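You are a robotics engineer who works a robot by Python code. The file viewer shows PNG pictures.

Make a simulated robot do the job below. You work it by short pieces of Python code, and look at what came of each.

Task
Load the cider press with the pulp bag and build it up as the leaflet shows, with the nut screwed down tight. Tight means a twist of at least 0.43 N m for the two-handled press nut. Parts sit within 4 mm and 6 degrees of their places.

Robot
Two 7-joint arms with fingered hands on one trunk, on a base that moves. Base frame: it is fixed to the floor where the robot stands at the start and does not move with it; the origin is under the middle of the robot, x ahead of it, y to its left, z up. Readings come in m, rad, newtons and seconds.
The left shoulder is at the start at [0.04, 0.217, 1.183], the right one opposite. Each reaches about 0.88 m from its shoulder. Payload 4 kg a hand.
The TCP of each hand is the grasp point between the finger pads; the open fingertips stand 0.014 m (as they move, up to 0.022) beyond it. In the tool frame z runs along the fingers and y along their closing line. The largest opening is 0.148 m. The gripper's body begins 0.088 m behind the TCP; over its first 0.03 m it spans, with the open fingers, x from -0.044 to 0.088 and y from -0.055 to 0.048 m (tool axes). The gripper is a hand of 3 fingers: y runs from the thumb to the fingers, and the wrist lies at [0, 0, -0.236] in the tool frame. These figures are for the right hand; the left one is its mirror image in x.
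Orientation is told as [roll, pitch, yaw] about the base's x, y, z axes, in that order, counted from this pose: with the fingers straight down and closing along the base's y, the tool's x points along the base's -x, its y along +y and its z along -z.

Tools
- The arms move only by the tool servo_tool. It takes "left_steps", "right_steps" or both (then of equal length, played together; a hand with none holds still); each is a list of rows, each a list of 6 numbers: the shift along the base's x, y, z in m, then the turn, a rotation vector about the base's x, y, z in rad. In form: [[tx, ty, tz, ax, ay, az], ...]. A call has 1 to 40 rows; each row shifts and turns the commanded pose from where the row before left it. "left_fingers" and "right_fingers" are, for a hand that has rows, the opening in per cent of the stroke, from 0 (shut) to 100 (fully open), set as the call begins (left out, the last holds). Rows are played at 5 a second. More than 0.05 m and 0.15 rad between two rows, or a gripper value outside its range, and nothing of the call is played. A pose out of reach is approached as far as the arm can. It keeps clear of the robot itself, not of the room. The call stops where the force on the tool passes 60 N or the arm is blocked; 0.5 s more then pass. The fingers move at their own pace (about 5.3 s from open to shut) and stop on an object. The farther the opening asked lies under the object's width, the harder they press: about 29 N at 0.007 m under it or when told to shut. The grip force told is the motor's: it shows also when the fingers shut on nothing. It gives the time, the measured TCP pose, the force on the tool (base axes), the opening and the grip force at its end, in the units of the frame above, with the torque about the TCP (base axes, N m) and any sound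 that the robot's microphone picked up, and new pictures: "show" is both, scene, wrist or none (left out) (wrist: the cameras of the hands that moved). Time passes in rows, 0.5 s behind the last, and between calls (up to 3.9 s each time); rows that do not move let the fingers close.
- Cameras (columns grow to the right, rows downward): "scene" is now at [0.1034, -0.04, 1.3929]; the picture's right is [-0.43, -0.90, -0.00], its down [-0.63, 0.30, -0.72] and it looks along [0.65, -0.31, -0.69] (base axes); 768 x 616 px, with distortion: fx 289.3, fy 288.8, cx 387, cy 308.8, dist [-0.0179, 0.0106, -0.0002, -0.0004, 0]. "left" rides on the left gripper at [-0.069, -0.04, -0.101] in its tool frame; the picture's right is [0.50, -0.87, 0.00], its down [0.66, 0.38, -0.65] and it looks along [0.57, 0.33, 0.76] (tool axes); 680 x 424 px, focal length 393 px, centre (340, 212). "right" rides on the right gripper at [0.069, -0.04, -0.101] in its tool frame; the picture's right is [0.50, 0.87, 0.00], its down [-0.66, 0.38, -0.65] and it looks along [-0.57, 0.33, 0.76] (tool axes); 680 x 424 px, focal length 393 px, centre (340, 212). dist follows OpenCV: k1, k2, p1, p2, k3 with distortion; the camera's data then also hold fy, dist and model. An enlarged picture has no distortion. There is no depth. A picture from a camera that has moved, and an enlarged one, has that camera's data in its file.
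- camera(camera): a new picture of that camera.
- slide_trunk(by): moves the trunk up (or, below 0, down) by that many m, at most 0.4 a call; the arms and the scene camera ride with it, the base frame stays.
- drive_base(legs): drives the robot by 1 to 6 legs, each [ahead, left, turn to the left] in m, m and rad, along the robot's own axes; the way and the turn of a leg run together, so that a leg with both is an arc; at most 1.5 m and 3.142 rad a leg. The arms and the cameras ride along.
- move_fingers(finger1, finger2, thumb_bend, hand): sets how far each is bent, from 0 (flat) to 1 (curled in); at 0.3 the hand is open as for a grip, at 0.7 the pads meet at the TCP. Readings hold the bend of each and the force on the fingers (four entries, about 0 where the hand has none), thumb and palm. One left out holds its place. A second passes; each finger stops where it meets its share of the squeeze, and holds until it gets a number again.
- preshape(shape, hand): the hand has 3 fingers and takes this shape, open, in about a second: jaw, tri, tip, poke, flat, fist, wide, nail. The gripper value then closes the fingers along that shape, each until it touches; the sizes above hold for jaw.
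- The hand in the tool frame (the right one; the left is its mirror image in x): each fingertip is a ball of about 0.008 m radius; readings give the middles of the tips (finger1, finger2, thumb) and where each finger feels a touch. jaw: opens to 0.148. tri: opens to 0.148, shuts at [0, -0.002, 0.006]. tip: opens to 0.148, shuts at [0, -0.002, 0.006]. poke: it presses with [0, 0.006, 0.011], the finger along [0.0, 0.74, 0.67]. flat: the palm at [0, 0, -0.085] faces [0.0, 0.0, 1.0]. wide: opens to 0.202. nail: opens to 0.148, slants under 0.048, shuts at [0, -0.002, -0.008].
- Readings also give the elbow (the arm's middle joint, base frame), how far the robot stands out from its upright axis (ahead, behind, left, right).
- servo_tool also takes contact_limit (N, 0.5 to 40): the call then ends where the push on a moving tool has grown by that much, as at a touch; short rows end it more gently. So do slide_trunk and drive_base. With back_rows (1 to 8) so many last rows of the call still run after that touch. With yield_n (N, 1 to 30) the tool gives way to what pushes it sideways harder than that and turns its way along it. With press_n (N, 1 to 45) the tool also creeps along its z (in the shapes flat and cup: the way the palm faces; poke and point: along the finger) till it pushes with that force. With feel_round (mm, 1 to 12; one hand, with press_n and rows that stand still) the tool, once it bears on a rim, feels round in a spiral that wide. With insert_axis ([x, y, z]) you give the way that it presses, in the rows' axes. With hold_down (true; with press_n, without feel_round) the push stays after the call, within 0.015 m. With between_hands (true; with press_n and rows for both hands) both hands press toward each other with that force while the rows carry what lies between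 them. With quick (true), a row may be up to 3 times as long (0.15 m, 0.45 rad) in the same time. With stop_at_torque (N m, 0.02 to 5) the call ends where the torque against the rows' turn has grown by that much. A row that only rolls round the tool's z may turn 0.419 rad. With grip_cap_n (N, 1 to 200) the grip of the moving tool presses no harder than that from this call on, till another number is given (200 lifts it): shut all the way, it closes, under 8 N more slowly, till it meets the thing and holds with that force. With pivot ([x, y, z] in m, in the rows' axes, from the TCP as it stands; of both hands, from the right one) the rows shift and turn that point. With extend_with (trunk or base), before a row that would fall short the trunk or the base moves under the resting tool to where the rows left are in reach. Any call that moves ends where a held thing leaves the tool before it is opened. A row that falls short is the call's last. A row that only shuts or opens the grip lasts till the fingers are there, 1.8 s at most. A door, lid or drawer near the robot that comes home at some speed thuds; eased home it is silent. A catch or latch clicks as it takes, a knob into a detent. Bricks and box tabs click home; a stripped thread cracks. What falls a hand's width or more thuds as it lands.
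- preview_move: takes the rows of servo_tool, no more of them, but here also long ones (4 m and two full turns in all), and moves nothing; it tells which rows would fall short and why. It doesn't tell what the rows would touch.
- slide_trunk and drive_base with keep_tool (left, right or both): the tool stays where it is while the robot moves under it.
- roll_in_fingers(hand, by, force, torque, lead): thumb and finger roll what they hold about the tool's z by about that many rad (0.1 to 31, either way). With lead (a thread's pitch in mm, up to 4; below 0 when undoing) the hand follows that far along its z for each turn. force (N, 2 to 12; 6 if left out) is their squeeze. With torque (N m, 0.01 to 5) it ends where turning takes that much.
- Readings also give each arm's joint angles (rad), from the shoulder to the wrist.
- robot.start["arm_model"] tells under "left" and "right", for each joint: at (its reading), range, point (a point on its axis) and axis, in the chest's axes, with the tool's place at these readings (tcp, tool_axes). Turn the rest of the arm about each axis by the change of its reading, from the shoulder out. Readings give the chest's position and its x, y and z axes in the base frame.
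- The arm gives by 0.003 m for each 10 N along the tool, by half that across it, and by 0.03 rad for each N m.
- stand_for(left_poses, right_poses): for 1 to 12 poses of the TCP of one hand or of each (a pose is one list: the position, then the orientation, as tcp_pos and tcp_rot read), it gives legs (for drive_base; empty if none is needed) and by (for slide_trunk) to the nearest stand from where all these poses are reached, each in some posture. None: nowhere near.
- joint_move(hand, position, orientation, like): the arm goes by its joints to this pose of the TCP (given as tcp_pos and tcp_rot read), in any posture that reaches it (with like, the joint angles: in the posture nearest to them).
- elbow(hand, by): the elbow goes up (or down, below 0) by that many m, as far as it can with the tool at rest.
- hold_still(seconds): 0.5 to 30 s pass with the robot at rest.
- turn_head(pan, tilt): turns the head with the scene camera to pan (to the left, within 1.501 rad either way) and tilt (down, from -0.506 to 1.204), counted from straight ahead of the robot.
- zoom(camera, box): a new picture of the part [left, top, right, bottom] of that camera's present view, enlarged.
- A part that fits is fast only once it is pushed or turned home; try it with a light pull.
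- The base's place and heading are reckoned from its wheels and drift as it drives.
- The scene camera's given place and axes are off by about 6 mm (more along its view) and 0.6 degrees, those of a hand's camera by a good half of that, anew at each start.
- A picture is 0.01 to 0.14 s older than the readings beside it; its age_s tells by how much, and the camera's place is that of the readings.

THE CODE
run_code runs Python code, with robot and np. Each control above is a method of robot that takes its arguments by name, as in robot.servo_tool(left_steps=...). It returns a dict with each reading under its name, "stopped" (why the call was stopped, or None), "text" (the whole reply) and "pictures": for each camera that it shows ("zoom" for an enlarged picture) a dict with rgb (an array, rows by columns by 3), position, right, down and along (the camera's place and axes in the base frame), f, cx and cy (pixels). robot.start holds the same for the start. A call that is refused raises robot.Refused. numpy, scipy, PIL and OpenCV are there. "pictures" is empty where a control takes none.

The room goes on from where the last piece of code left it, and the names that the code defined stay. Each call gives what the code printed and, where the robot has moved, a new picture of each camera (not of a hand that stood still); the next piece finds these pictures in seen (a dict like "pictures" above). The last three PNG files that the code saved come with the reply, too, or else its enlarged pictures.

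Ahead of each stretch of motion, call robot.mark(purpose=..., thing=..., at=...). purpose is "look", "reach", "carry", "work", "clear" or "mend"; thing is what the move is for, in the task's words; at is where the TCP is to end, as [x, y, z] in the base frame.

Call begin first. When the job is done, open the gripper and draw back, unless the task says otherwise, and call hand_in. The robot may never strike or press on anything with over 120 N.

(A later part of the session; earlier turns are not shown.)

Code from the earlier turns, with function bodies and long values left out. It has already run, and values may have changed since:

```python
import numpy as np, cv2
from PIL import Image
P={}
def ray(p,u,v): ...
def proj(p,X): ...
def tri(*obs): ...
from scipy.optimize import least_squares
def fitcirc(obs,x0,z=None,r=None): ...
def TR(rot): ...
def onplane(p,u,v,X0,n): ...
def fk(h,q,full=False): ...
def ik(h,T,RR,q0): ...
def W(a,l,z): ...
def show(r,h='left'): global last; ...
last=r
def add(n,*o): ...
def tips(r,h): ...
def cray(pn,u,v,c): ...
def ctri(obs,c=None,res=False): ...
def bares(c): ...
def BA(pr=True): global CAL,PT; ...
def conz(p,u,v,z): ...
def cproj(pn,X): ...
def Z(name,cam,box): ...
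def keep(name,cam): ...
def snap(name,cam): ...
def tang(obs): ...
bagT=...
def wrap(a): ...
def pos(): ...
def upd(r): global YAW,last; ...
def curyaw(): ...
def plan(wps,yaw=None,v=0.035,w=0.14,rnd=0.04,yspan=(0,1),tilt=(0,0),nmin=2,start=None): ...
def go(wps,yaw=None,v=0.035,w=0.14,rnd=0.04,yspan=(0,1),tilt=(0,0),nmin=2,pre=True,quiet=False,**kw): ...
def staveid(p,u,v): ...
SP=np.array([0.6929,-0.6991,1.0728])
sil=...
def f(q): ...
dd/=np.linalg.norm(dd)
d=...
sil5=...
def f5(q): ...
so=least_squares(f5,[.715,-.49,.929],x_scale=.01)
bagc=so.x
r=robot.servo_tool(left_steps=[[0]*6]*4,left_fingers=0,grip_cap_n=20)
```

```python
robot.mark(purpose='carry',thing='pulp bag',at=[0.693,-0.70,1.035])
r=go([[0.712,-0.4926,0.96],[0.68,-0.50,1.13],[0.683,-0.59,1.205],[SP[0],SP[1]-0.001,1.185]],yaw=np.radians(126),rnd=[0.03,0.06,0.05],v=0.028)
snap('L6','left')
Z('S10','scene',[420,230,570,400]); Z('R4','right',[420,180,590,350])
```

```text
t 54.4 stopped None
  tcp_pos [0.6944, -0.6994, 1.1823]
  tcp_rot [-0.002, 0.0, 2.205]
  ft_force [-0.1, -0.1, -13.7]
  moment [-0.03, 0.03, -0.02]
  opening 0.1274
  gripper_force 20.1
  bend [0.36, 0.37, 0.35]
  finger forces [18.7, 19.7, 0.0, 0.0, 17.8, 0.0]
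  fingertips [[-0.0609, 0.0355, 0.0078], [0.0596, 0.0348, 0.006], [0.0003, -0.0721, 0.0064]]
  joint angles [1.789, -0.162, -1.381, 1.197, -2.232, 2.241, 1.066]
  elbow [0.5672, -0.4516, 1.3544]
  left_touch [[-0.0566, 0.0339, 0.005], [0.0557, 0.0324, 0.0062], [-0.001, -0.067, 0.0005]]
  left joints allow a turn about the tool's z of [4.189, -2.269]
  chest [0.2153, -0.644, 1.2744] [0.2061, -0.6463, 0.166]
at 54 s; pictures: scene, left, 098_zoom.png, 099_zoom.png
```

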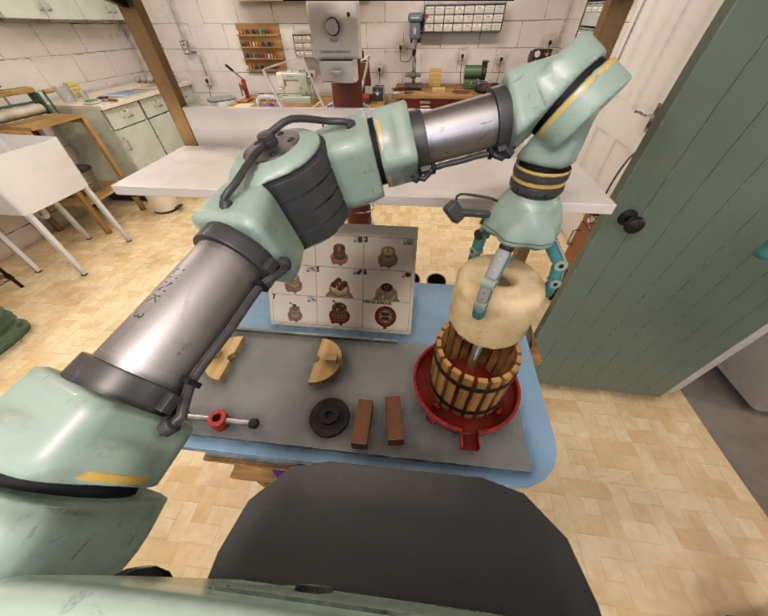

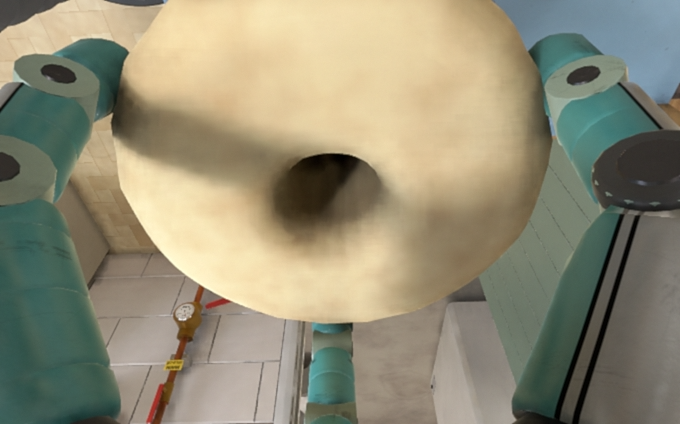

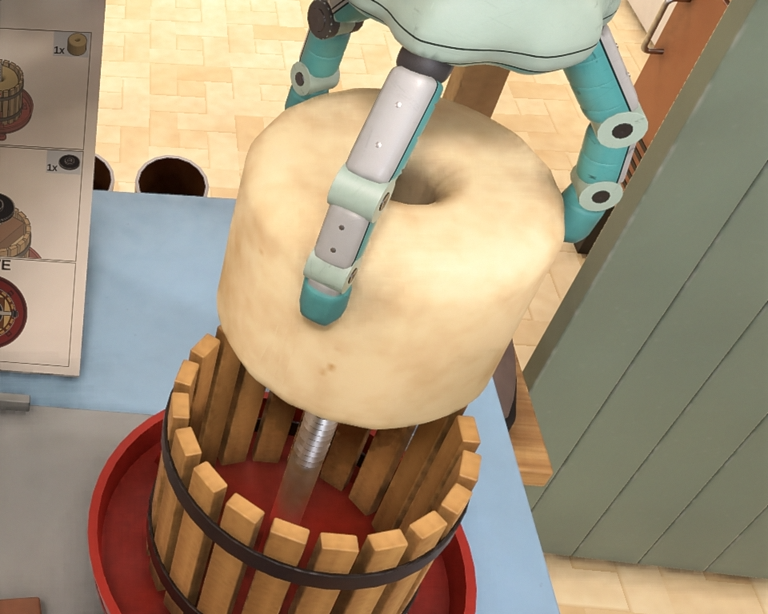

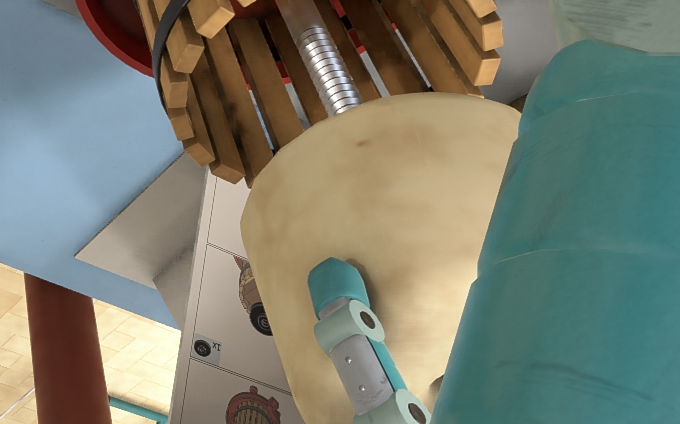

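```python
r=go([[0.6927,-0.7009,1.172],[0.6927,-0.7009,1.0385]],yaw=np.radians(126),rnd=0.005,v=0.012,contact_limit=8)
snap('L7','left')
Z('S10','scene',[420,270,560,420]); Z('R4','right',[420,120,590,290])
```

```text
t 61.1 stopped None
  tcp_pos [0.6922, -0.7004, 1.0386]
  tcp_rot [0.001, 0.004, 2.2]
  ft_force [0.1, 0.2, -12.5]
  moment [-0.02, -0.01, 0.01]
  opening 0.1275
  gripper_force 19.9
  bend [0.36, 0.37, 0.35]
  finger forces [18.9, 20.7, 0.1, 0.0, 16.9, 0.1]
  fingertips [[-0.0609, 0.0355, 0.0078], [0.0596, 0.0348, 0.006], [0.0003, -0.0721, 0.0064]]
  joint angles [1.51, -0.133, -1.468, 1.326, -2.342, 2.035, 1.236]
  elbow [0.5777, -0.4373, 1.2567]
  left_touch [[-0.0575, 0.0349, 0.0061], [0.0559, 0.0311, 0.0058], [-0.0014, -0.0669, 0.0022]]
  left joints allow a turn about the tool's z of [4.363, -2.094]
  chest [0.2153, -0.6441, 1.2744] [0.2061, -0.6463, 0.166]
at 61 s; pictures: scene, left, 103_zoom.png, 104_zoom.png
```

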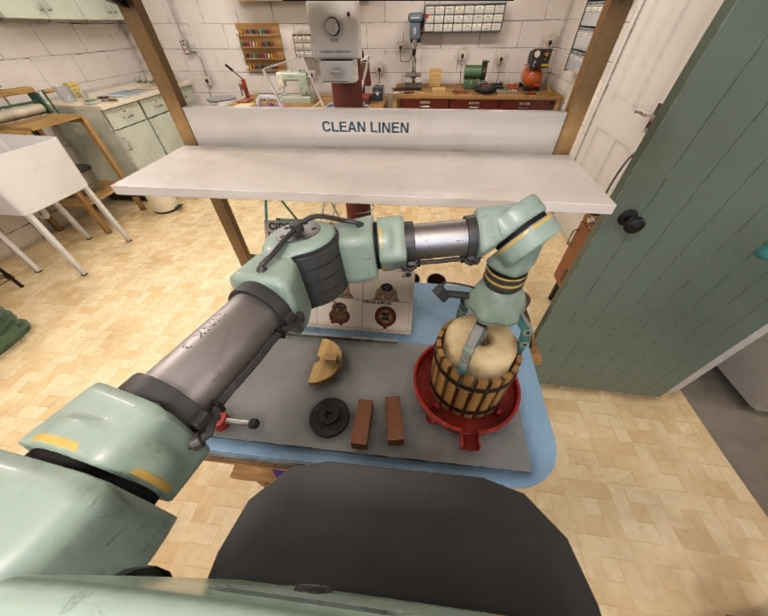

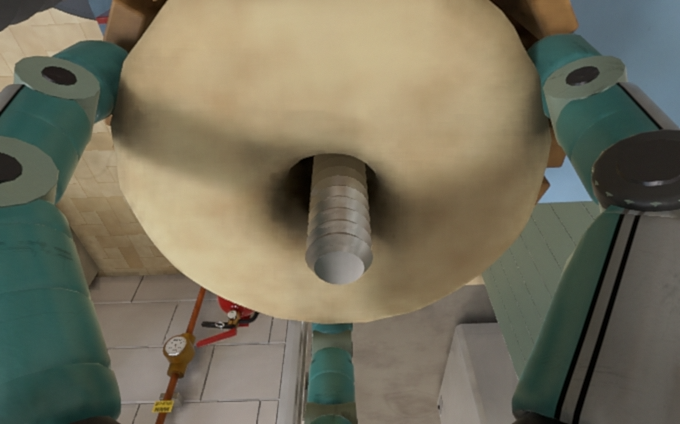

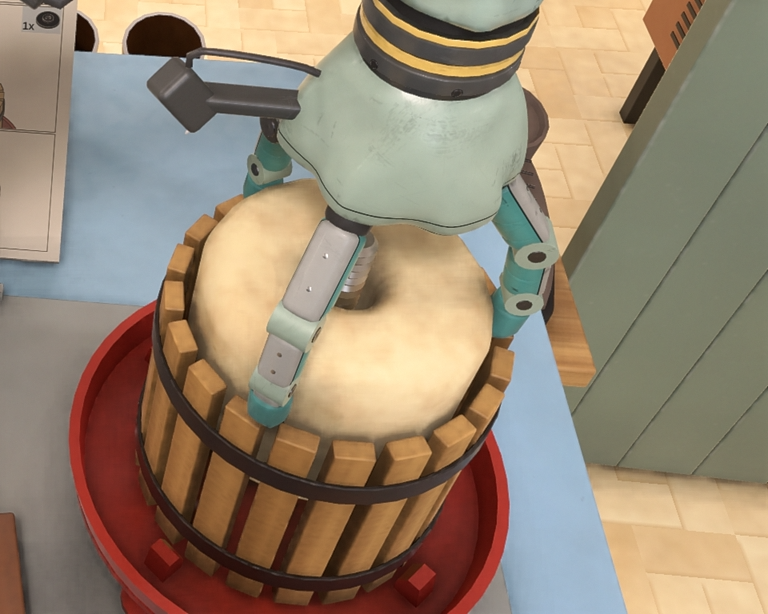

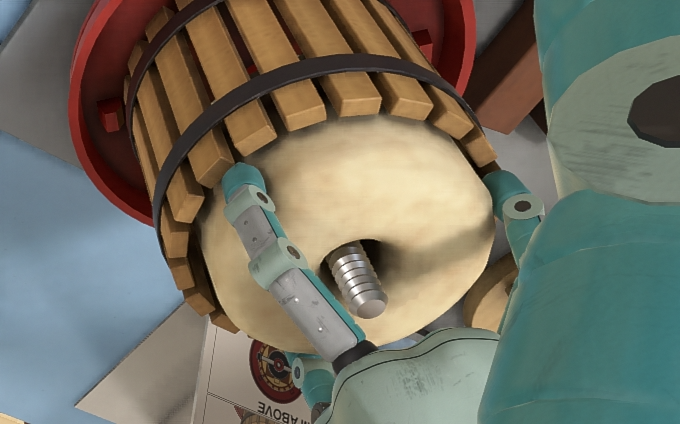

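```python
print(ctri([('L3a',316,168),('L4',329,361),('L7',339,268)]))
r=go([pos()+[0.0015,0,-0.0035]],yaw=np.radians(126),v=0.004,contact_limit=4)
robot.mark(purpose='clear',thing='pulp bag',at=[0.693,-0.70,1.11])
r=upd(robot.servo_tool(left_steps=[[0]*6]*2,left_fingers=66)); print(r['text'][:900]); show(r)
snap('L8','left')
Z('S10','scene',[420,270,560,420]); Z('R4','right',[420,120,590,290])
```

```text
(array([ 0.6929, -0.699 ,  1.072 ]), [0.3, 0.7, 0.9])
t 62.1 stopped None
  tcp_pos [0.6935, -0.7016, 1.0372]
  tcp_rot [0.001, 0.003, 2.2]
  ft_force [0.1, -0.7, -11.9]
  moment [-0.01, 0.05, 0.04]
  opening 0.1275
  gripper_force 20.0
  bend [0.36, 0.37, 0.35]
  finger forces [19.5, 20.7, 0.0, 0.0, 16.9, 0.0]
  fingertips [[-0.0609, 0.0355, 0.0078], [0.0596, 0.0348, 0.006], [0.0003, -0.0721, 0.0064]]
  joint angles [1.504, -0.138, -1.471, 1.314, -2.342, 2.03, 1.232]
  elbow [0.5789, -0.4419, 1.2558]
  left_touch [[-0.0563, 0.0353, 0.0068], [0.0551, 0.0318, 0.0058], [-0.0004, -0.0671, 0.0017]]
  left joints allow a turn about the tool's z of [4.363, -2.094]
  chest [0.2151, -0.6442, 1.2744] [0.2061, -0.6463, 0.166]
t: 63.2
left_tcp_pos: [0.6939, -0.7017, 1.0372]
left_tcp_rot: [-0.001, 0.004, 2.2]
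left_ft_force: [-0.5, -0.6, 0.8]
left_mean force: [0.35, 0.12, -4.38]
left_moment: [-0.02, 0.02, 0.01]
left_opening: 0.1339
left_gripper_force: 0.0
left_shape: wide
left_bend: [0.34, 0.34, 0.34]
left_finger forces: [0.0, 0.0, 0.1, 0.0, 0.0, 0.0]
left_fingertips: [[-0.0645, 0.0384, 0.0056], [0.0636, 0.0371, 0.0061], [0.0, -0.0749, 0.0066]]
left_joint angles: [1.504, -0.138, -1.471, 1.309, -2.342, 2.026, 1.229]
left_elbow: [0.5789, -0.4419, 1.2558]
right_tcp_pos: [0.6325, -1.0157, 1.2898]
right_tcp_rot: [0.002, 0.002, 0.163]
right_ft_force: [0.3, 0.1, 0.1]
right_mean force: [0.07, 0.06, 0.13]
right_moment: [0.02, 0.02, -0.01]
right_opening: 0.148
right_gripper_force: 0.1
right_shape: jaw
right_bend: [0.3, 0.3, 0.3]
right_finger forces: [0.0, 0.0, 0.0, 0.0, 0.1, 0.0]
right_fingertips: [[0.0714, 0.0413, 0.0064
t 63.2 stopped None
  tcp_pos [0.6939, -0.7017, 1.0372]
  tcp_rot [-0.001, 0.004, 2.2]
  ft_force [-0.5, -0.6, 0.8]
  moment [-0.02, 0.02, 0.01]
  opening 0.1339
  gripper_force 0.0
  bend [0.34, 0.34, 0.34]
  finger forces [0.0, 0.0, 0.1, 0.0, 0.0, 0.0]
  fingertips [[-0.0645, 0.0384, 0.0056], [0.0636, 0.0371, 0.0061], [0.0, -0.0749, 0.0066]]
  joint angles [1.504, -0.138, -1.471, 1.309, -2.342, 2.026, 1.229]
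  elbow [0.5789, -0.4419, 1.2558]
  left_mean force [0.35, 0.12, -4.38]
  right_mean force [0.07, 0.06, 0.13]
  left joints allow a turn about the tool's z of [4.363, -2.094]
  chest [0.214, -0.6438, 1.2732] [0.2061, -0.6463, 0.166]
at 63 s; pictures: scene, left, 109_zoom.png, 110_zoom.png
```

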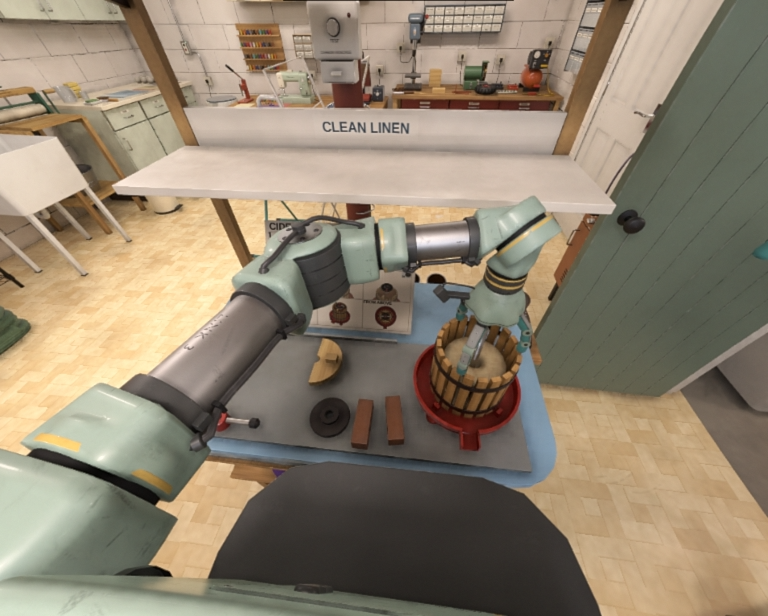

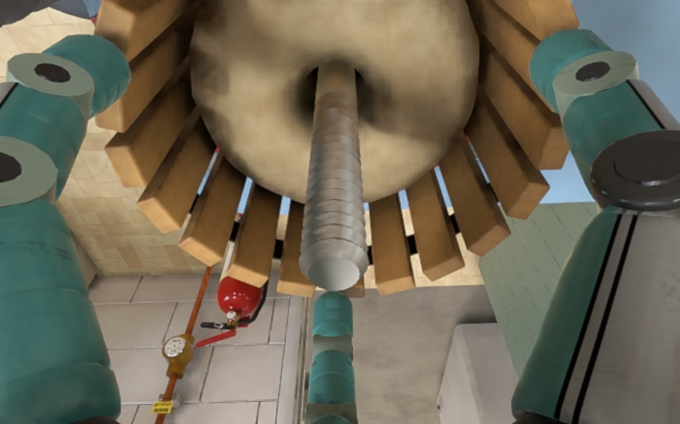

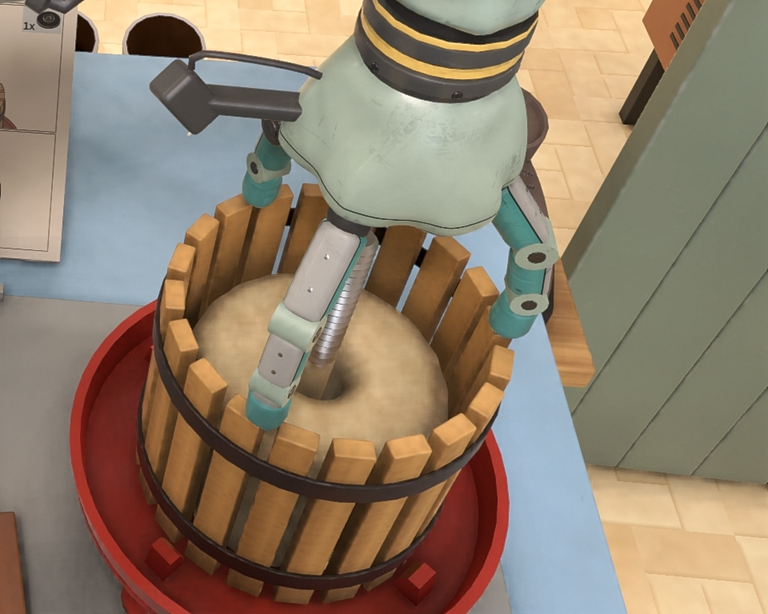

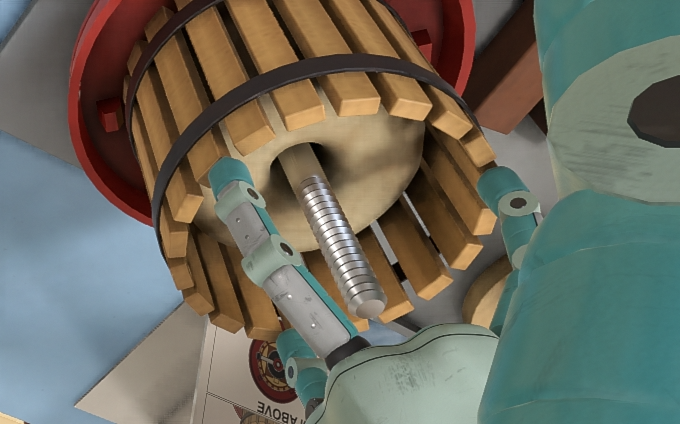

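```python
sil5=[(197,8),(191,55),(195,100),(215,142),(248,177),(285,196),(375,200),(410,186),(445,157),(470,115),(478,65),(472,15)]
def f5(q,pn='L8'):
    cx,cy,H=q;Rr=.0667;rho=.0134; th=np.linspace(0,2*np.pi,720); C=np.c_[cx+(Rr-rho)*np.cos(th),cy+(Rr-rho)*np.sin(th),np.full(720,H-rho)]
    return [np.linalg.norm(np.cross(C-cray(pn,u,v,CAL)[0],cray(pn,u,v,CAL)[1]),axis=1).min()-rho for u,v in sil5]
so=least_squares(f5,[.693,-.70,.97],x_scale=.01); print('bag',so.x.round(4),np.std(so.fun))
print('sp',conz('L8',334,275,1.0725))
st=[(115,160),(152,215),(196,251),(245,276),(396,286),(445,269),(492,238),(531,198)]
bb,e=fitcirc([('L8',st)],[.69,-.7,1.02,.077],r=0.0768); print('rim',bb,e,[round(np.degrees(np.arctan2(*(conz('L8',u,v,bb[2])-bb[:3])[1::-1]))%18,1) for u,v in st])
def onplane(p,u,v,X0,n):
    o,d=cray(p,u,v,CAL); return o+d*((X0-o)@n)/(d@n)
R=TR(last['left_tcp_rot']);T=pos()
rad=np.array([.866,.5,0]);nn=np.array([-.5,.866,0]); print(R@nn)
for n,(u,v),off in (('base',(497,187),0.0),('pip',(537,257),0.0095),('dip',(528,304),0.009),('tip',(510,321),0)):
    X=onplane('S10',u,v,T+R@nn*off,R@nn); q=(X-T)@R; print(n,round(q@rad,4),round(q[2],4))
Z('H1','scene',[190,328,260,388]); Z('H2','scene',[292,332,358,390])
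```

```text
bag [ 0.6919 -0.7014  0.9706] 0.000391827837733663
sp [ 0.6927011 -0.6986598  1.0725   ]
rim [ 0.6919 -0.6966  1.0203  0.0768] 0.0002 [np.float64(7.9), np.float64(9.4), np.float64(9.3), np.float64(9.7), np.float64(9.6), np.float64(9.4), np.float64(10.3), np.float64(9.7)]
[-0.9944037  -0.10539955 -0.00286599]
base 0.0446 -0.0776
pip 0.0687 -0.0474
dip 0.0755 -0.0145
tip 0.0769 0.0105
at 63 s; pictures: 112_zoom.png, 113_zoom.png
```

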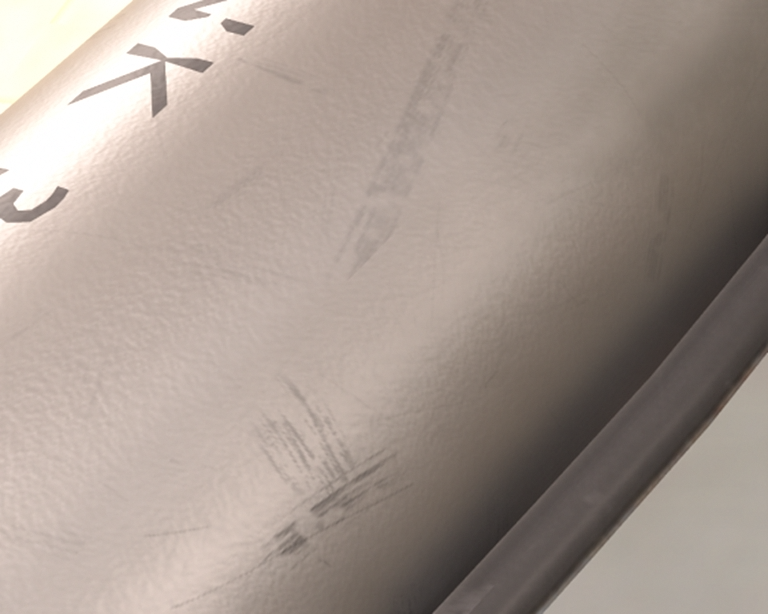

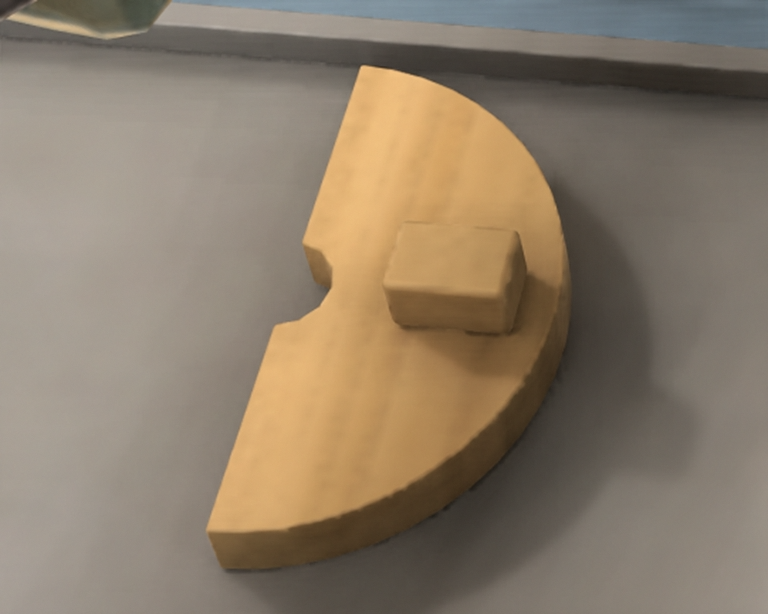

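```python
Z('L8a','left',[80,0,580,312]); Z('L8b','left',[250,20,420,130])
for n,z,l in (('edge',0.845,[(362,66),(207,530),(303,243),(274,326),(331,287)]),('knob top',0.8625,[(402,223),(519,230),(503,296),(383,286)]),('knob b',0.845,[(394,324),(512,334),(527,273)])):
    print(n,[conz('H2',u,v,z).round(4).tolist() for u,v in l])
print(conz('H2',223,569,0.828))
print(fitcirc([('H2',[(362,66),(450,88),(520,147),(556,220),(558,300),(525,385),(455,458),(370,505),(290,528),(207,530)])],[.68,-.32,.845,.07],z=0.845))
def overlay(pn,curves,fn,scale=1):
    im=np.ascontiguousarray(P[pn]['rgb']).copy()
    if scale!=1: im=cv2.resize(im,None,fx=scale,fy=scale,interpolation=cv2.INTER_CUBIC)
    for C in curves:
        q=(cproj(pn,C)*scale*16).astype(np.int32)
        cv2.polylines(im,[q.reshape(-1,1,2)],False,(0,255,0),1,cv2.LINE_AA,4)
    Image.fromarray(im).save(fn)
def circ(c,z,r):
    th=np.linspace(0,2*np.pi,120); return np.c_[c[0]+r*np.cos(th),c[1]+r*np.sin(th),np.full(120,z)]
overlay('L8a',[circ(SP,1.020,0.0815),circ(SP,1.020,0.0722),circ(SP,0.9636,0.0655),circ(SP,1.0725,0.0065),circ(SP,0.966,0.0155)],'o1.png',1.6)
```

```text
edge [[0.7508, -0.3122, 0.845], [0.6158, -0.3335, 0.845], [0.6953, -0.321, 0.845], [0.671, -0.3245, 0.845], [0.6851, -0.3333, 0.845]]
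knob top [[0.6967, -0.3504, 0.8625], [0.7022, -0.379, 0.8625], [0.6834, -0.3825, 0.8625], [0.6786, -0.3534, 0.8625]]
knob b [[0.6791, -0.3528, 0.845], [0.6839, -0.382, 0.845], [0.7014, -0.3788, 0.845]]
[ 0.61519466 -0.33405231  0.828     ]
(array([ 0.6828, -0.3222,  0.845 ,  0.0685]), 0.0005)
at 63 s; pictures: o1.png
```

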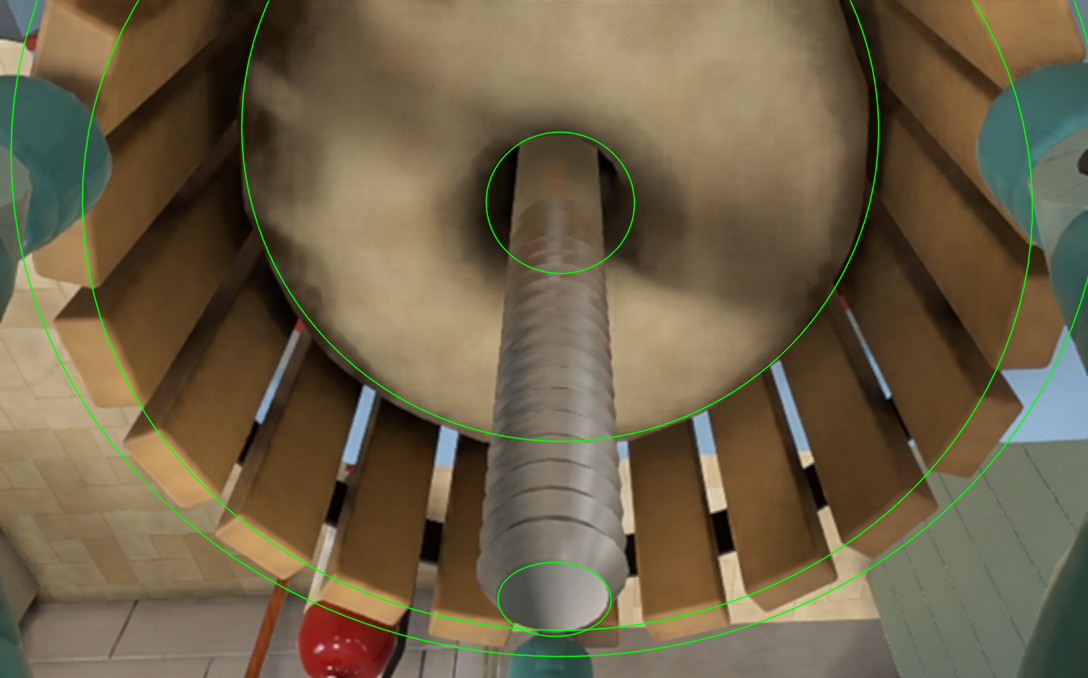

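```python
oc=[(35,272),(55,318),(93,403),(124,443),(183,508),(217,535),(283,580),(322,599),(392,627),(430,637),(620,645),(655,642),(728,625),(765,612),(838,577),(872,558),(938,508),(968,478),(1022,408),(1046,363)]
oc=[(u/1.6,v/1.6) for u,v in oc]
for z in (1.018,1.020,1.022): print(fitcirc([('L8a',oc)],[.69,-.7,1.02,.08],z=z))
sS=[(203,229),(181,259),(173,297),(181,337),(206,377),(297,440),(352,452),(408,449),(453,433),(485,400),(503,360),(480,282),(447,248),(233,206)]
sR=[(209,166),(250,135),(301,115),(356,106),(409,108),(454,124),(482,151),(486,222),(464,258),(431,287),(393,314),(263,334),(226,323),(196,297),(177,262),(181,212)]
print(fitcirc([('S10',sS),('R4',sR)],[.69,-.7,1.02,.08]))
print(fitcirc([('S10',sS)],[.69,-.7,1.02,.08],z=1.018),fitcirc([('R4',sR)],[.69,-.7,1.02,.08],z=1.018))
print(conz('R4',370,309,1.0715), PT['sp top'])
```

```text
(array([ 0.693 , -0.6998,  1.018 ,  0.0812]), 0.0003)
(array([ 0.6929, -0.6985,  1.02  ,  0.0799]), 0.0003)
(array([ 0.6928, -0.6972,  1.022 ,  0.0785]), 0.0003)
(array([ 0.6974, -0.7006,  1.0152,  0.0777]), 0.0012)
(array([ 0.6943, -0.7001,  1.018 ,  0.0766]), 0.0005) (array([ 0.6968, -0.7032,  1.018 ,  0.0777]), 0.0013)
[ 0.6965054  -0.69958673  1.0715    ] [ 0.6965 -0.7     1.0715]
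at 63 s; pictures: none, as the robot has not moved
```

```python
def u(az): return np.array([np.cos(np.radians(az)),np.sin(np.radians(az)),0])
H2c=np.array([0.6830,-0.3226,0]); H2az=-81.0
tgt=H2c+0.049*u(H2az)+[-0.001,0,0]
robot.mark(purpose='reach',thing='half pressing board',at=[tgt[0],tgt[1],0.863])
upd(robot.move_fingers(finger1=0.57,thumb_bend=0.57,hand='left'))
r=go([[0.690,-0.70,1.115],[0.675,-0.42,1.09],tgt+[0,0,0.96],tgt+[0,0,0.905]],yaw=np.radians(129),rnd=[0.04,0.08,0.03])
snap('L9','left')
Z('S11','scene',[270,290,385,390])
```

```text
t 68.7 stopped None
  tcp_pos [0.6902, -0.3704, 0.9046]
  tcp_rot [0.004, -0.007, 2.251]
  ft_force [-0.2, 0.2, -0.3]
  moment [0.01, -0.01, -0.03]
  opening 0.0442
  gripper_force 0.0
  bend [0.56, 0.34, 0.56]
  finger forces [0.0, 0.0, 0.0, 0.0, 0.0, 0.0]
  fingertips [[-0.0291, 0.0179, 0.006], [0.0636, 0.0371, 0.0061], [0.0001, -0.0339, 0.0059]]
  joint angles [1.265, 0.62, -1.515, 1.602, -2.367, 1.758, 0.963]
  elbow [0.4807, -0.1841, 1.1818]
  left joints allow a turn about the tool's z of [4.189, -2.269]
  chest [0.2142, -0.6413, 1.2743] [0.2061, -0.6463, 0.166]
at 69 s; pictures: scene, left, 119_zoom.png
```

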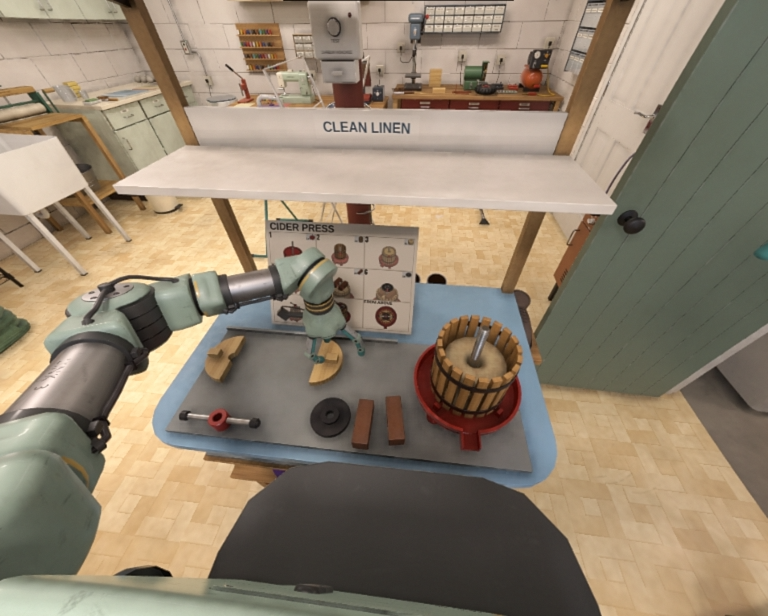

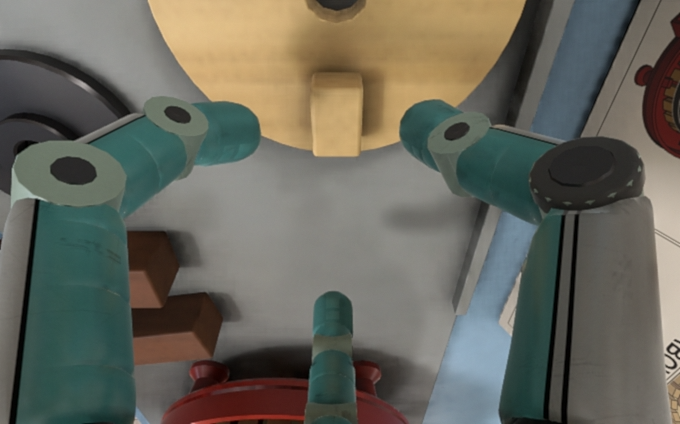

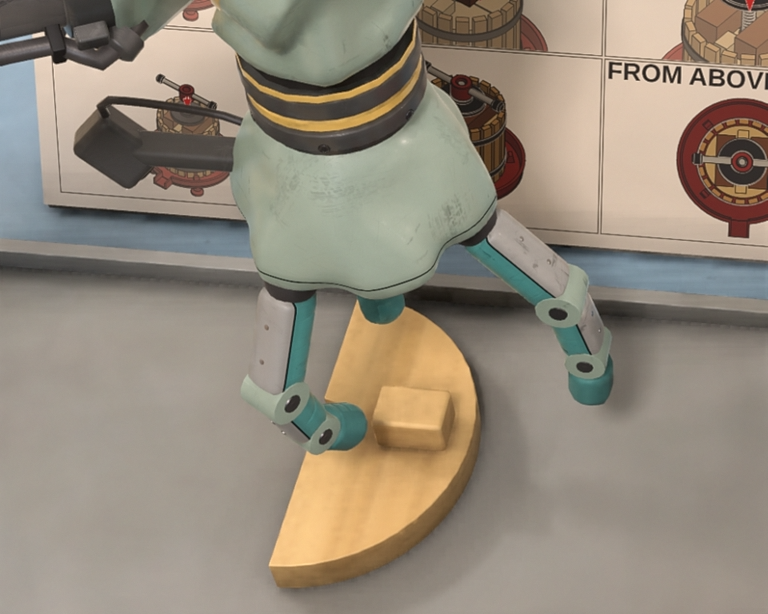

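```python
Z('L9a','left',[200,0,470,170]); Z('H1','scene',[190,328,260,388])
print([conz('L9',a,b_,0.8625).round(4) for a,b_ in [(311,86),(363,87),(360,157),(314,156)]], [conz('L9',a,b_,0.845).round(4) for a,b_ in [(313,72),(361,72),(337,23)]])
print(fitcirc([('L9',[(148,2),(170,52),(205,97),(270,140),(310,150),(370,149),(460,105),(500,58),(525,3)])],[.68,-.32,.845,.07],r=0.0685))
print(tips(last,'left'),cproj('L9',tips(last,'left')))
R=TR(last['left_tcp_rot']);T=pos()
rad=np.array([-.866,.5,0]);nn=np.array([-.5,-.866,0])
for n,(a,b_),off in (('pip',(73,170),0.011),('dip',(177,114),0.0095),('tip',(232,132),0)):
    X=onplane('L9',a,b_,T+R@nn*off,R@nn); q=(X-T)@R; print(n,round(q@rad,4),round(q[2],4))
```

```text
[array([ 0.6773, -0.3519,  0.8625]), array([ 0.6964, -0.3492,  0.8625]), array([ 0.7012, -0.3792,  0.8625]), array([ 0.682 , -0.3819,  0.8625])] [array([ 0.6772, -0.3533,  0.845 ]), array([ 0.6965, -0.3502,  0.845 ]), array([ 0.684 , -0.3334,  0.845 ])]
(array([ 0.6816, -0.3208,  0.847 ,  0.0685]), 0.0004)
[[ 0.65793706 -0.35901789  0.89887549]
 [ 0.70131219 -0.44316113  0.8982034 ]
 [ 0.71657314 -0.34913846  0.8985639 ]] [[238.05283908 145.94572696]
 [335.95198252 317.55538206]
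 [432.14145828 144.86626613]]
pip 0.0598 -0.0409
dip 0.0513 -0.0081
tip 0.0374 0.0102
at 69 s; pictures: 121_zoom.png, 122_zoom.png
```

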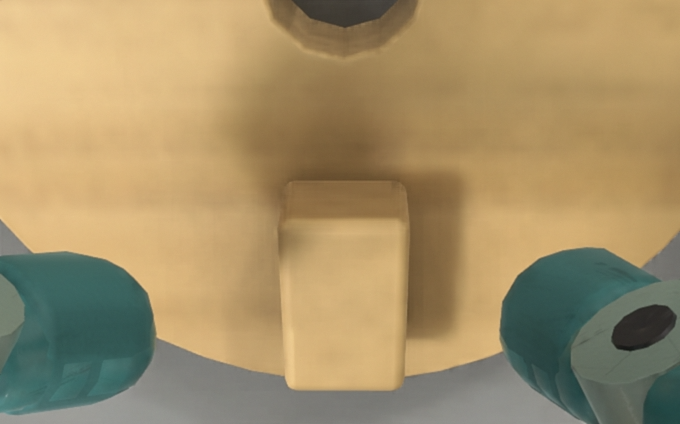

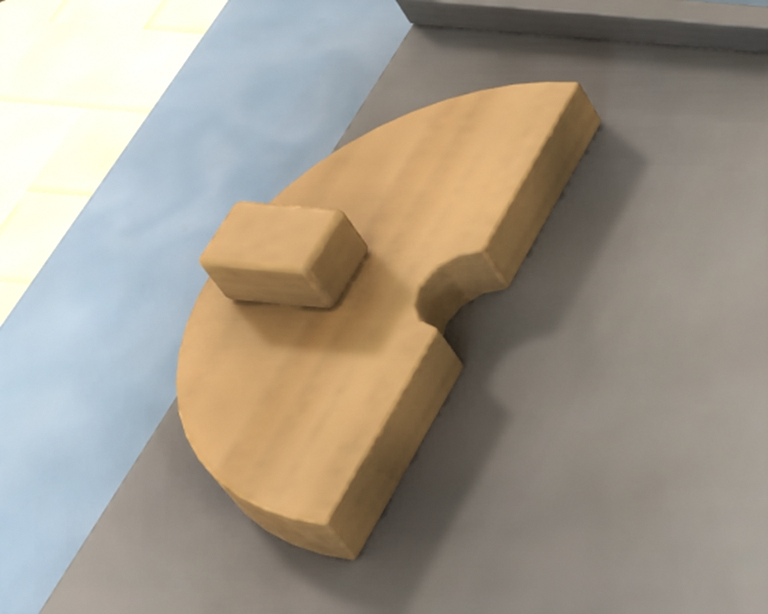

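```python
CAL[12]+=0.0015
SP=ctri([('L3a',316,168),('L4',329,361),('L7',339,268),('L8',334,275)])[0]; print(SP)
print('H1',[conz('H1',a,b_,0.845).round(4).tolist() for a,b_ in [(578,82),(328,525),(484,251),(440,331)]],[conz('H1',a,b_,0.8625).round(4).tolist() for a,b_ in [(238,201),(342,209),(306,276),(199,263)]],[conz('H1',a,b_,0.828).round(4).tolist() for a,b_ in [(602,123),(356,560)]])
r=go([[0.6908,-0.3706,0.8635]],yaw=np.radians(129),v=0.015)
r=upd(robot.move_fingers(finger1=0.72,thumb_bend=0.72,hand='left')); show(r)
snap('L10','left');Z('S11','scene',[290,320,375,390])
```

```text
[ 0.6944 -0.6989  1.0721]
H1 [[0.6999, -0.0918, 0.845], [0.5639, -0.1146, 0.845], [0.6441, -0.1016, 0.845], [0.6195, -0.106, 0.845]] [[0.6322, -0.0439, 0.8625], [0.6371, -0.0719, 0.8625], [0.6168, -0.0766, 0.8625], [0.6131, -0.0473, 0.8625]] [[0.699, -0.093, 0.828], [0.5639, -0.1143, 0.828]]
t 70.5 stopped None
  tcp_pos [0.6885, -0.3715, 0.8654]
  tcp_rot [0.002, 0.002, 2.253]
  ft_force [0.3, -0.1, 6.7]
  moment [0.06, 0.18, 0.0]
  opening 0.0437
  gripper_force 3.0
  bend [0.56, 0.34, 0.56]
  finger forces [5.6, 0.0, 0.1, 0.0, 0.3, 0.0]
  fingertips [[-0.0291, 0.0179, 0.006], [0.0636, 0.0371, 0.0061], [0.0001, -0.0339, 0.0059]]
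  joint angles [1.189, 0.6, -1.515, 1.55, -2.395, 1.679, 0.977]
  elbow [0.472, -0.1938, 1.1599]
  left_touch [[-0.029, 0.0157, 0.0154], None, None]
  left joints allow a turn about the tool's z of [4.189, -2.269]
  chest [0.2113, -0.643, 1.2734] [0.2061, -0.6463, 0.166]
t 72.0 stopped None
  tcp_pos [0.6895, -0.3699, 0.8683]
  tcp_rot [-0.005, 0.002, 2.252]
  ft_force [3.0, 2.9, 11.2]
  moment [0.11, 0.22, -0.03]
  opening 0.0192
  gripper_force 8.8
  bend [0.6, 0.34, 0.7]
  finger forces [10.3, 0.0, 0.0, 0.1, 6.0, 0.1]
  fingertips [[-0.0216, 0.013, 0.0085], [0.0636, 0.0371, 0.0061], [-0.0005, -0.0134, 0.0086]]
  joint angles [1.196, 0.6, -1.515, 1.55, -2.396, 1.682, 0.974]
  elbow [0.4753, -0.1915, 1.1606]
  left_mean force [1.18, 2.01, 9.82]
  left_touch [[-0.0197, 0.0134, 0.0177], None, [-0.0017, -0.0095, 0.0107]]
  right_mean force [0.14, -0.15, 0.08]
  chest [0.2112, -0.6429, 1.2734] [0.2062, -0.6463, 0.166]
at 72 s; pictures: scene, left, 126_zoom.png
```

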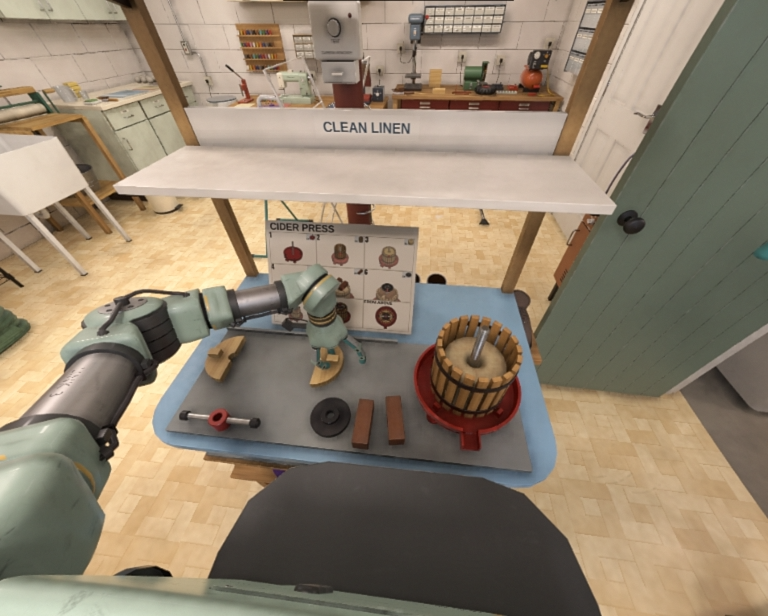

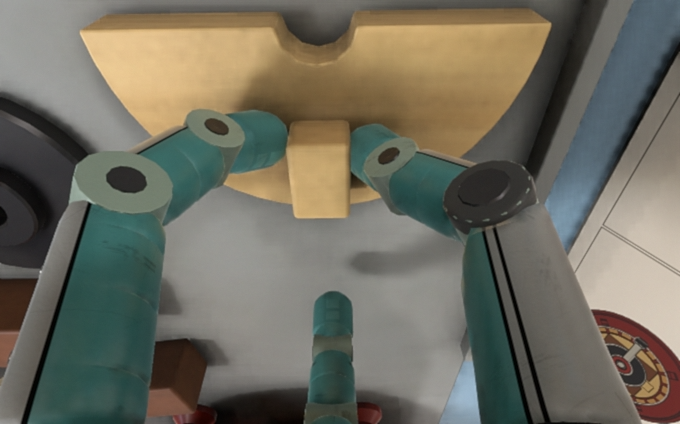

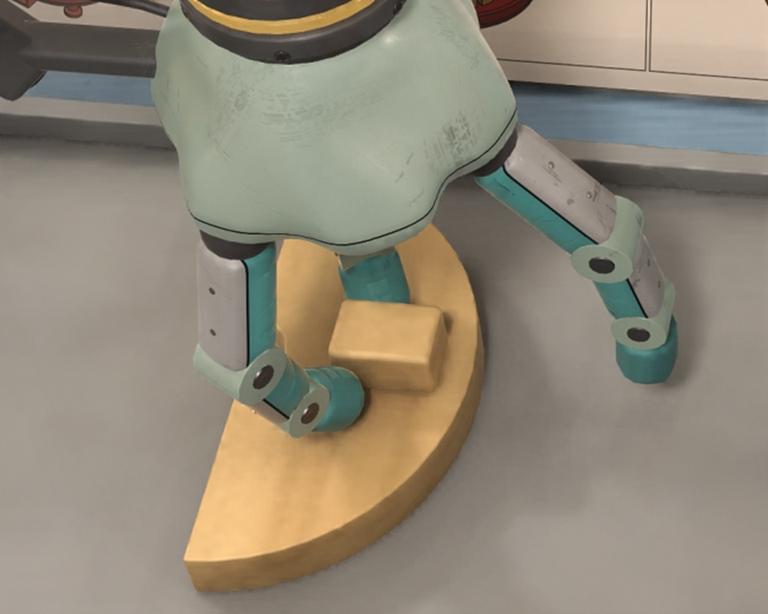

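```python
def cmdpose():
    pv=robot.preview_move(left_steps=[[0]*6]); k=[k for k in pv if 'fingertips' in k][0]
    return pos()+(np.array(pv[k])-tips(last,'left')).mean(0)
print(cmdpose(),pos())
print([conz('L10',a,b_,0.847).round(4) for a,b_ in [(80,31),(551,23),(273,26),(356,25)]])
Z('L10a','left',[200,80,440,230])
```

```text
[ 0.68975184 -0.37189607  0.86243339] [ 0.6895 -0.3699  0.8683]
[array([ 0.614 , -0.3373,  0.847 ]), array([ 0.7479, -0.3136,  0.847 ]), array([ 0.6691, -0.3271,  0.847 ]), array([ 0.6926, -0.323 ,  0.847 ])]
at 72 s; pictures: scene, 129_zoom.png
```

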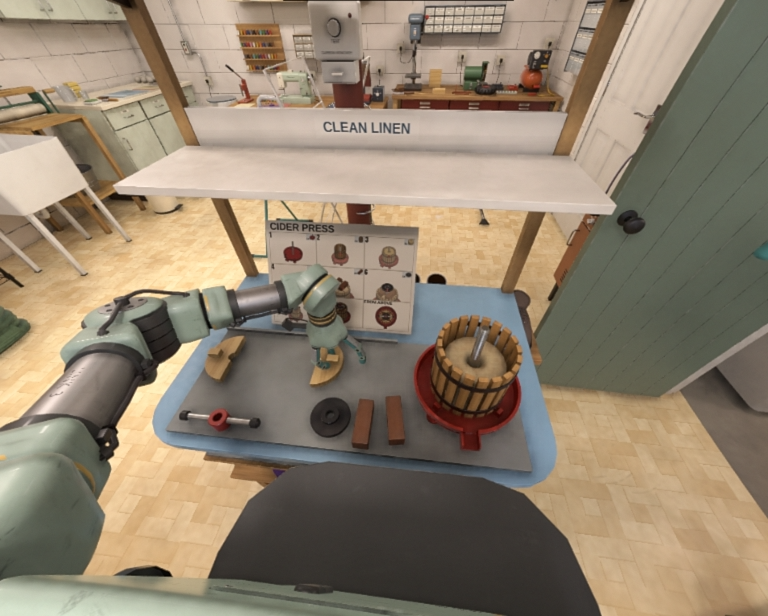

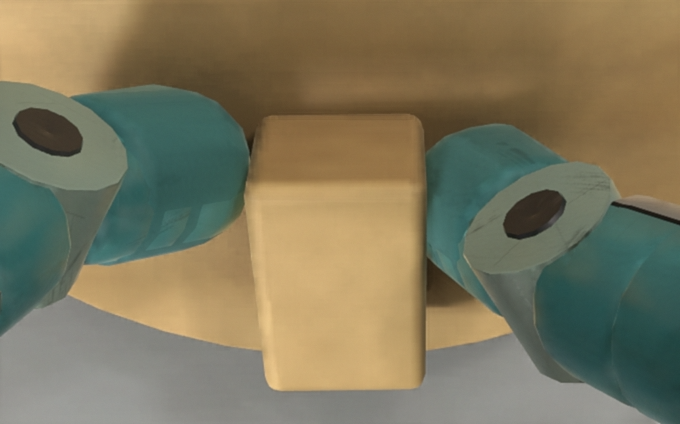

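```python
def go(wps,yaw=None,v=0.035,w=0.14,rnd=0.04,yspan=(0,1),tilt=(0,0),nmin=2,quiet=False,**kw):
    rows=plan(wps,yaw,v,w,rnd,yspan,tilt,nmin,start=cmdpose())
    assert len(rows)<=40,len(rows)
    r=robot.servo_tool(left_steps=rows,**kw); upd(r)
    if not quiet: show(r)
    return r
r=upd(robot.servo_tool(left_steps=[[-0.0005,0.0003,0.004,0,0,0]]*2)); show(r)
Z('L10a','left',[200,80,440,230])
```

```text
t 73.6 stopped None
  tcp_pos [0.6878, -0.371, 0.8706]
  tcp_rot [0.0, 0.001, 2.25]
  ft_force [0.5, 0.8, 3.0]
  moment [0.03, 0.12, -0.03]
  opening 0.0165
  gripper_force 7.3
  bend [0.57, 0.34, 0.7]
  finger forces [8.9, 0.0, 0.0, 0.2, 5.7, 0.0]
  fingertips [[-0.0217, 0.0182, 0.0125], [0.0636, 0.0371, 0.0061], [0.0, -0.005, 0.0092]]
  joint angles [1.201, 0.609, -1.515, 1.566, -2.389, 1.691, 0.976]
  elbow [0.473, -0.1922, 1.1626]
  left_touch [[-0.0206, 0.0136, 0.0146], None, [-0.0037, -0.0003, 0.0092]]
  left joints allow a turn about the tool's z of [4.189, -2.269]
  chest [0.2126, -0.6412, 1.2734] [0.2061, -0.6463, 0.166]
at 74 s; pictures: scene, left, 132_zoom.png
```

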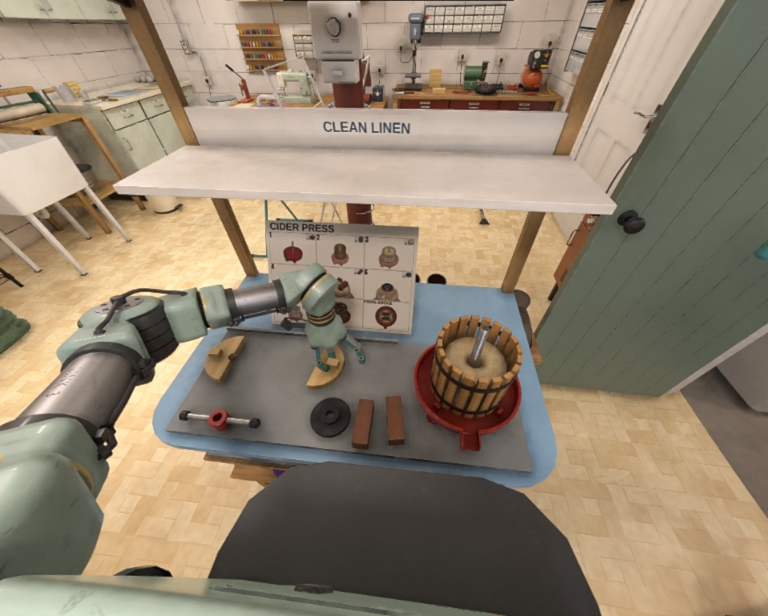

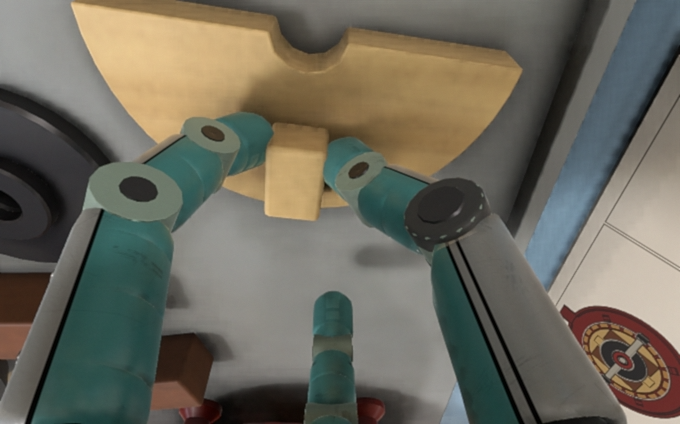

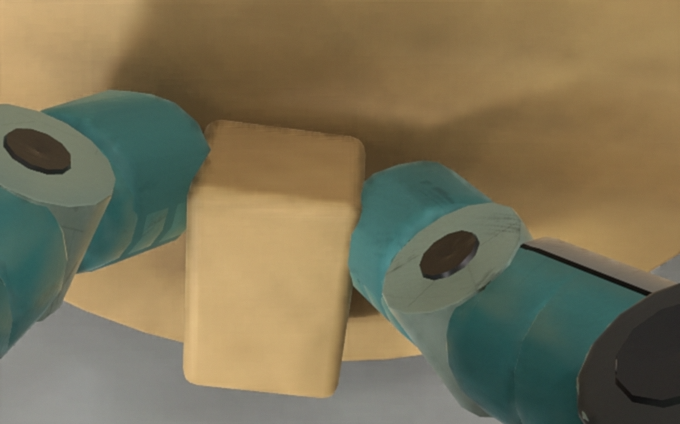

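```python
robot.mark(purpose='mend',thing='half pressing board',at=[0.68,-0.372,0.87])
r=upd(robot.move_fingers(finger1=0.55,thumb_bend=0.58,hand='left')); show(r)
snap('L11','left')
```

```text
t 74.9 stopped None
  tcp_pos [0.6891, -0.3707, 0.8706]
  tcp_rot [0.0, 0.003, 2.25]
  ft_force [-0.7, -0.4, 0.7]
  moment [0.02, -0.01, 0.03]
  opening 0.0431
  gripper_force 0.1
  bend [0.55, 0.34, 0.58]
  finger forces [0.0, 0.0, 0.1, 0.0, 0.0, 0.0]
  fingertips [[-0.0298, 0.0193, 0.0068], [0.0636, 0.0371, 0.0061], [-0.0002, -0.0324, 0.0072]]
  joint angles [1.199, 0.607, -1.515, 1.566, -2.393, 1.688, 0.979]
  elbow [0.4724, -0.1906, 1.1607]
  left_mean force [0.02, 0.06, 0.61]
  right_mean force [-0.04, -0.13, 0.0]
  chest [0.2128, -0.6412, 1.2733] [0.2061, -0.6463, 0.166]
at 75 s; pictures: scene, left
```

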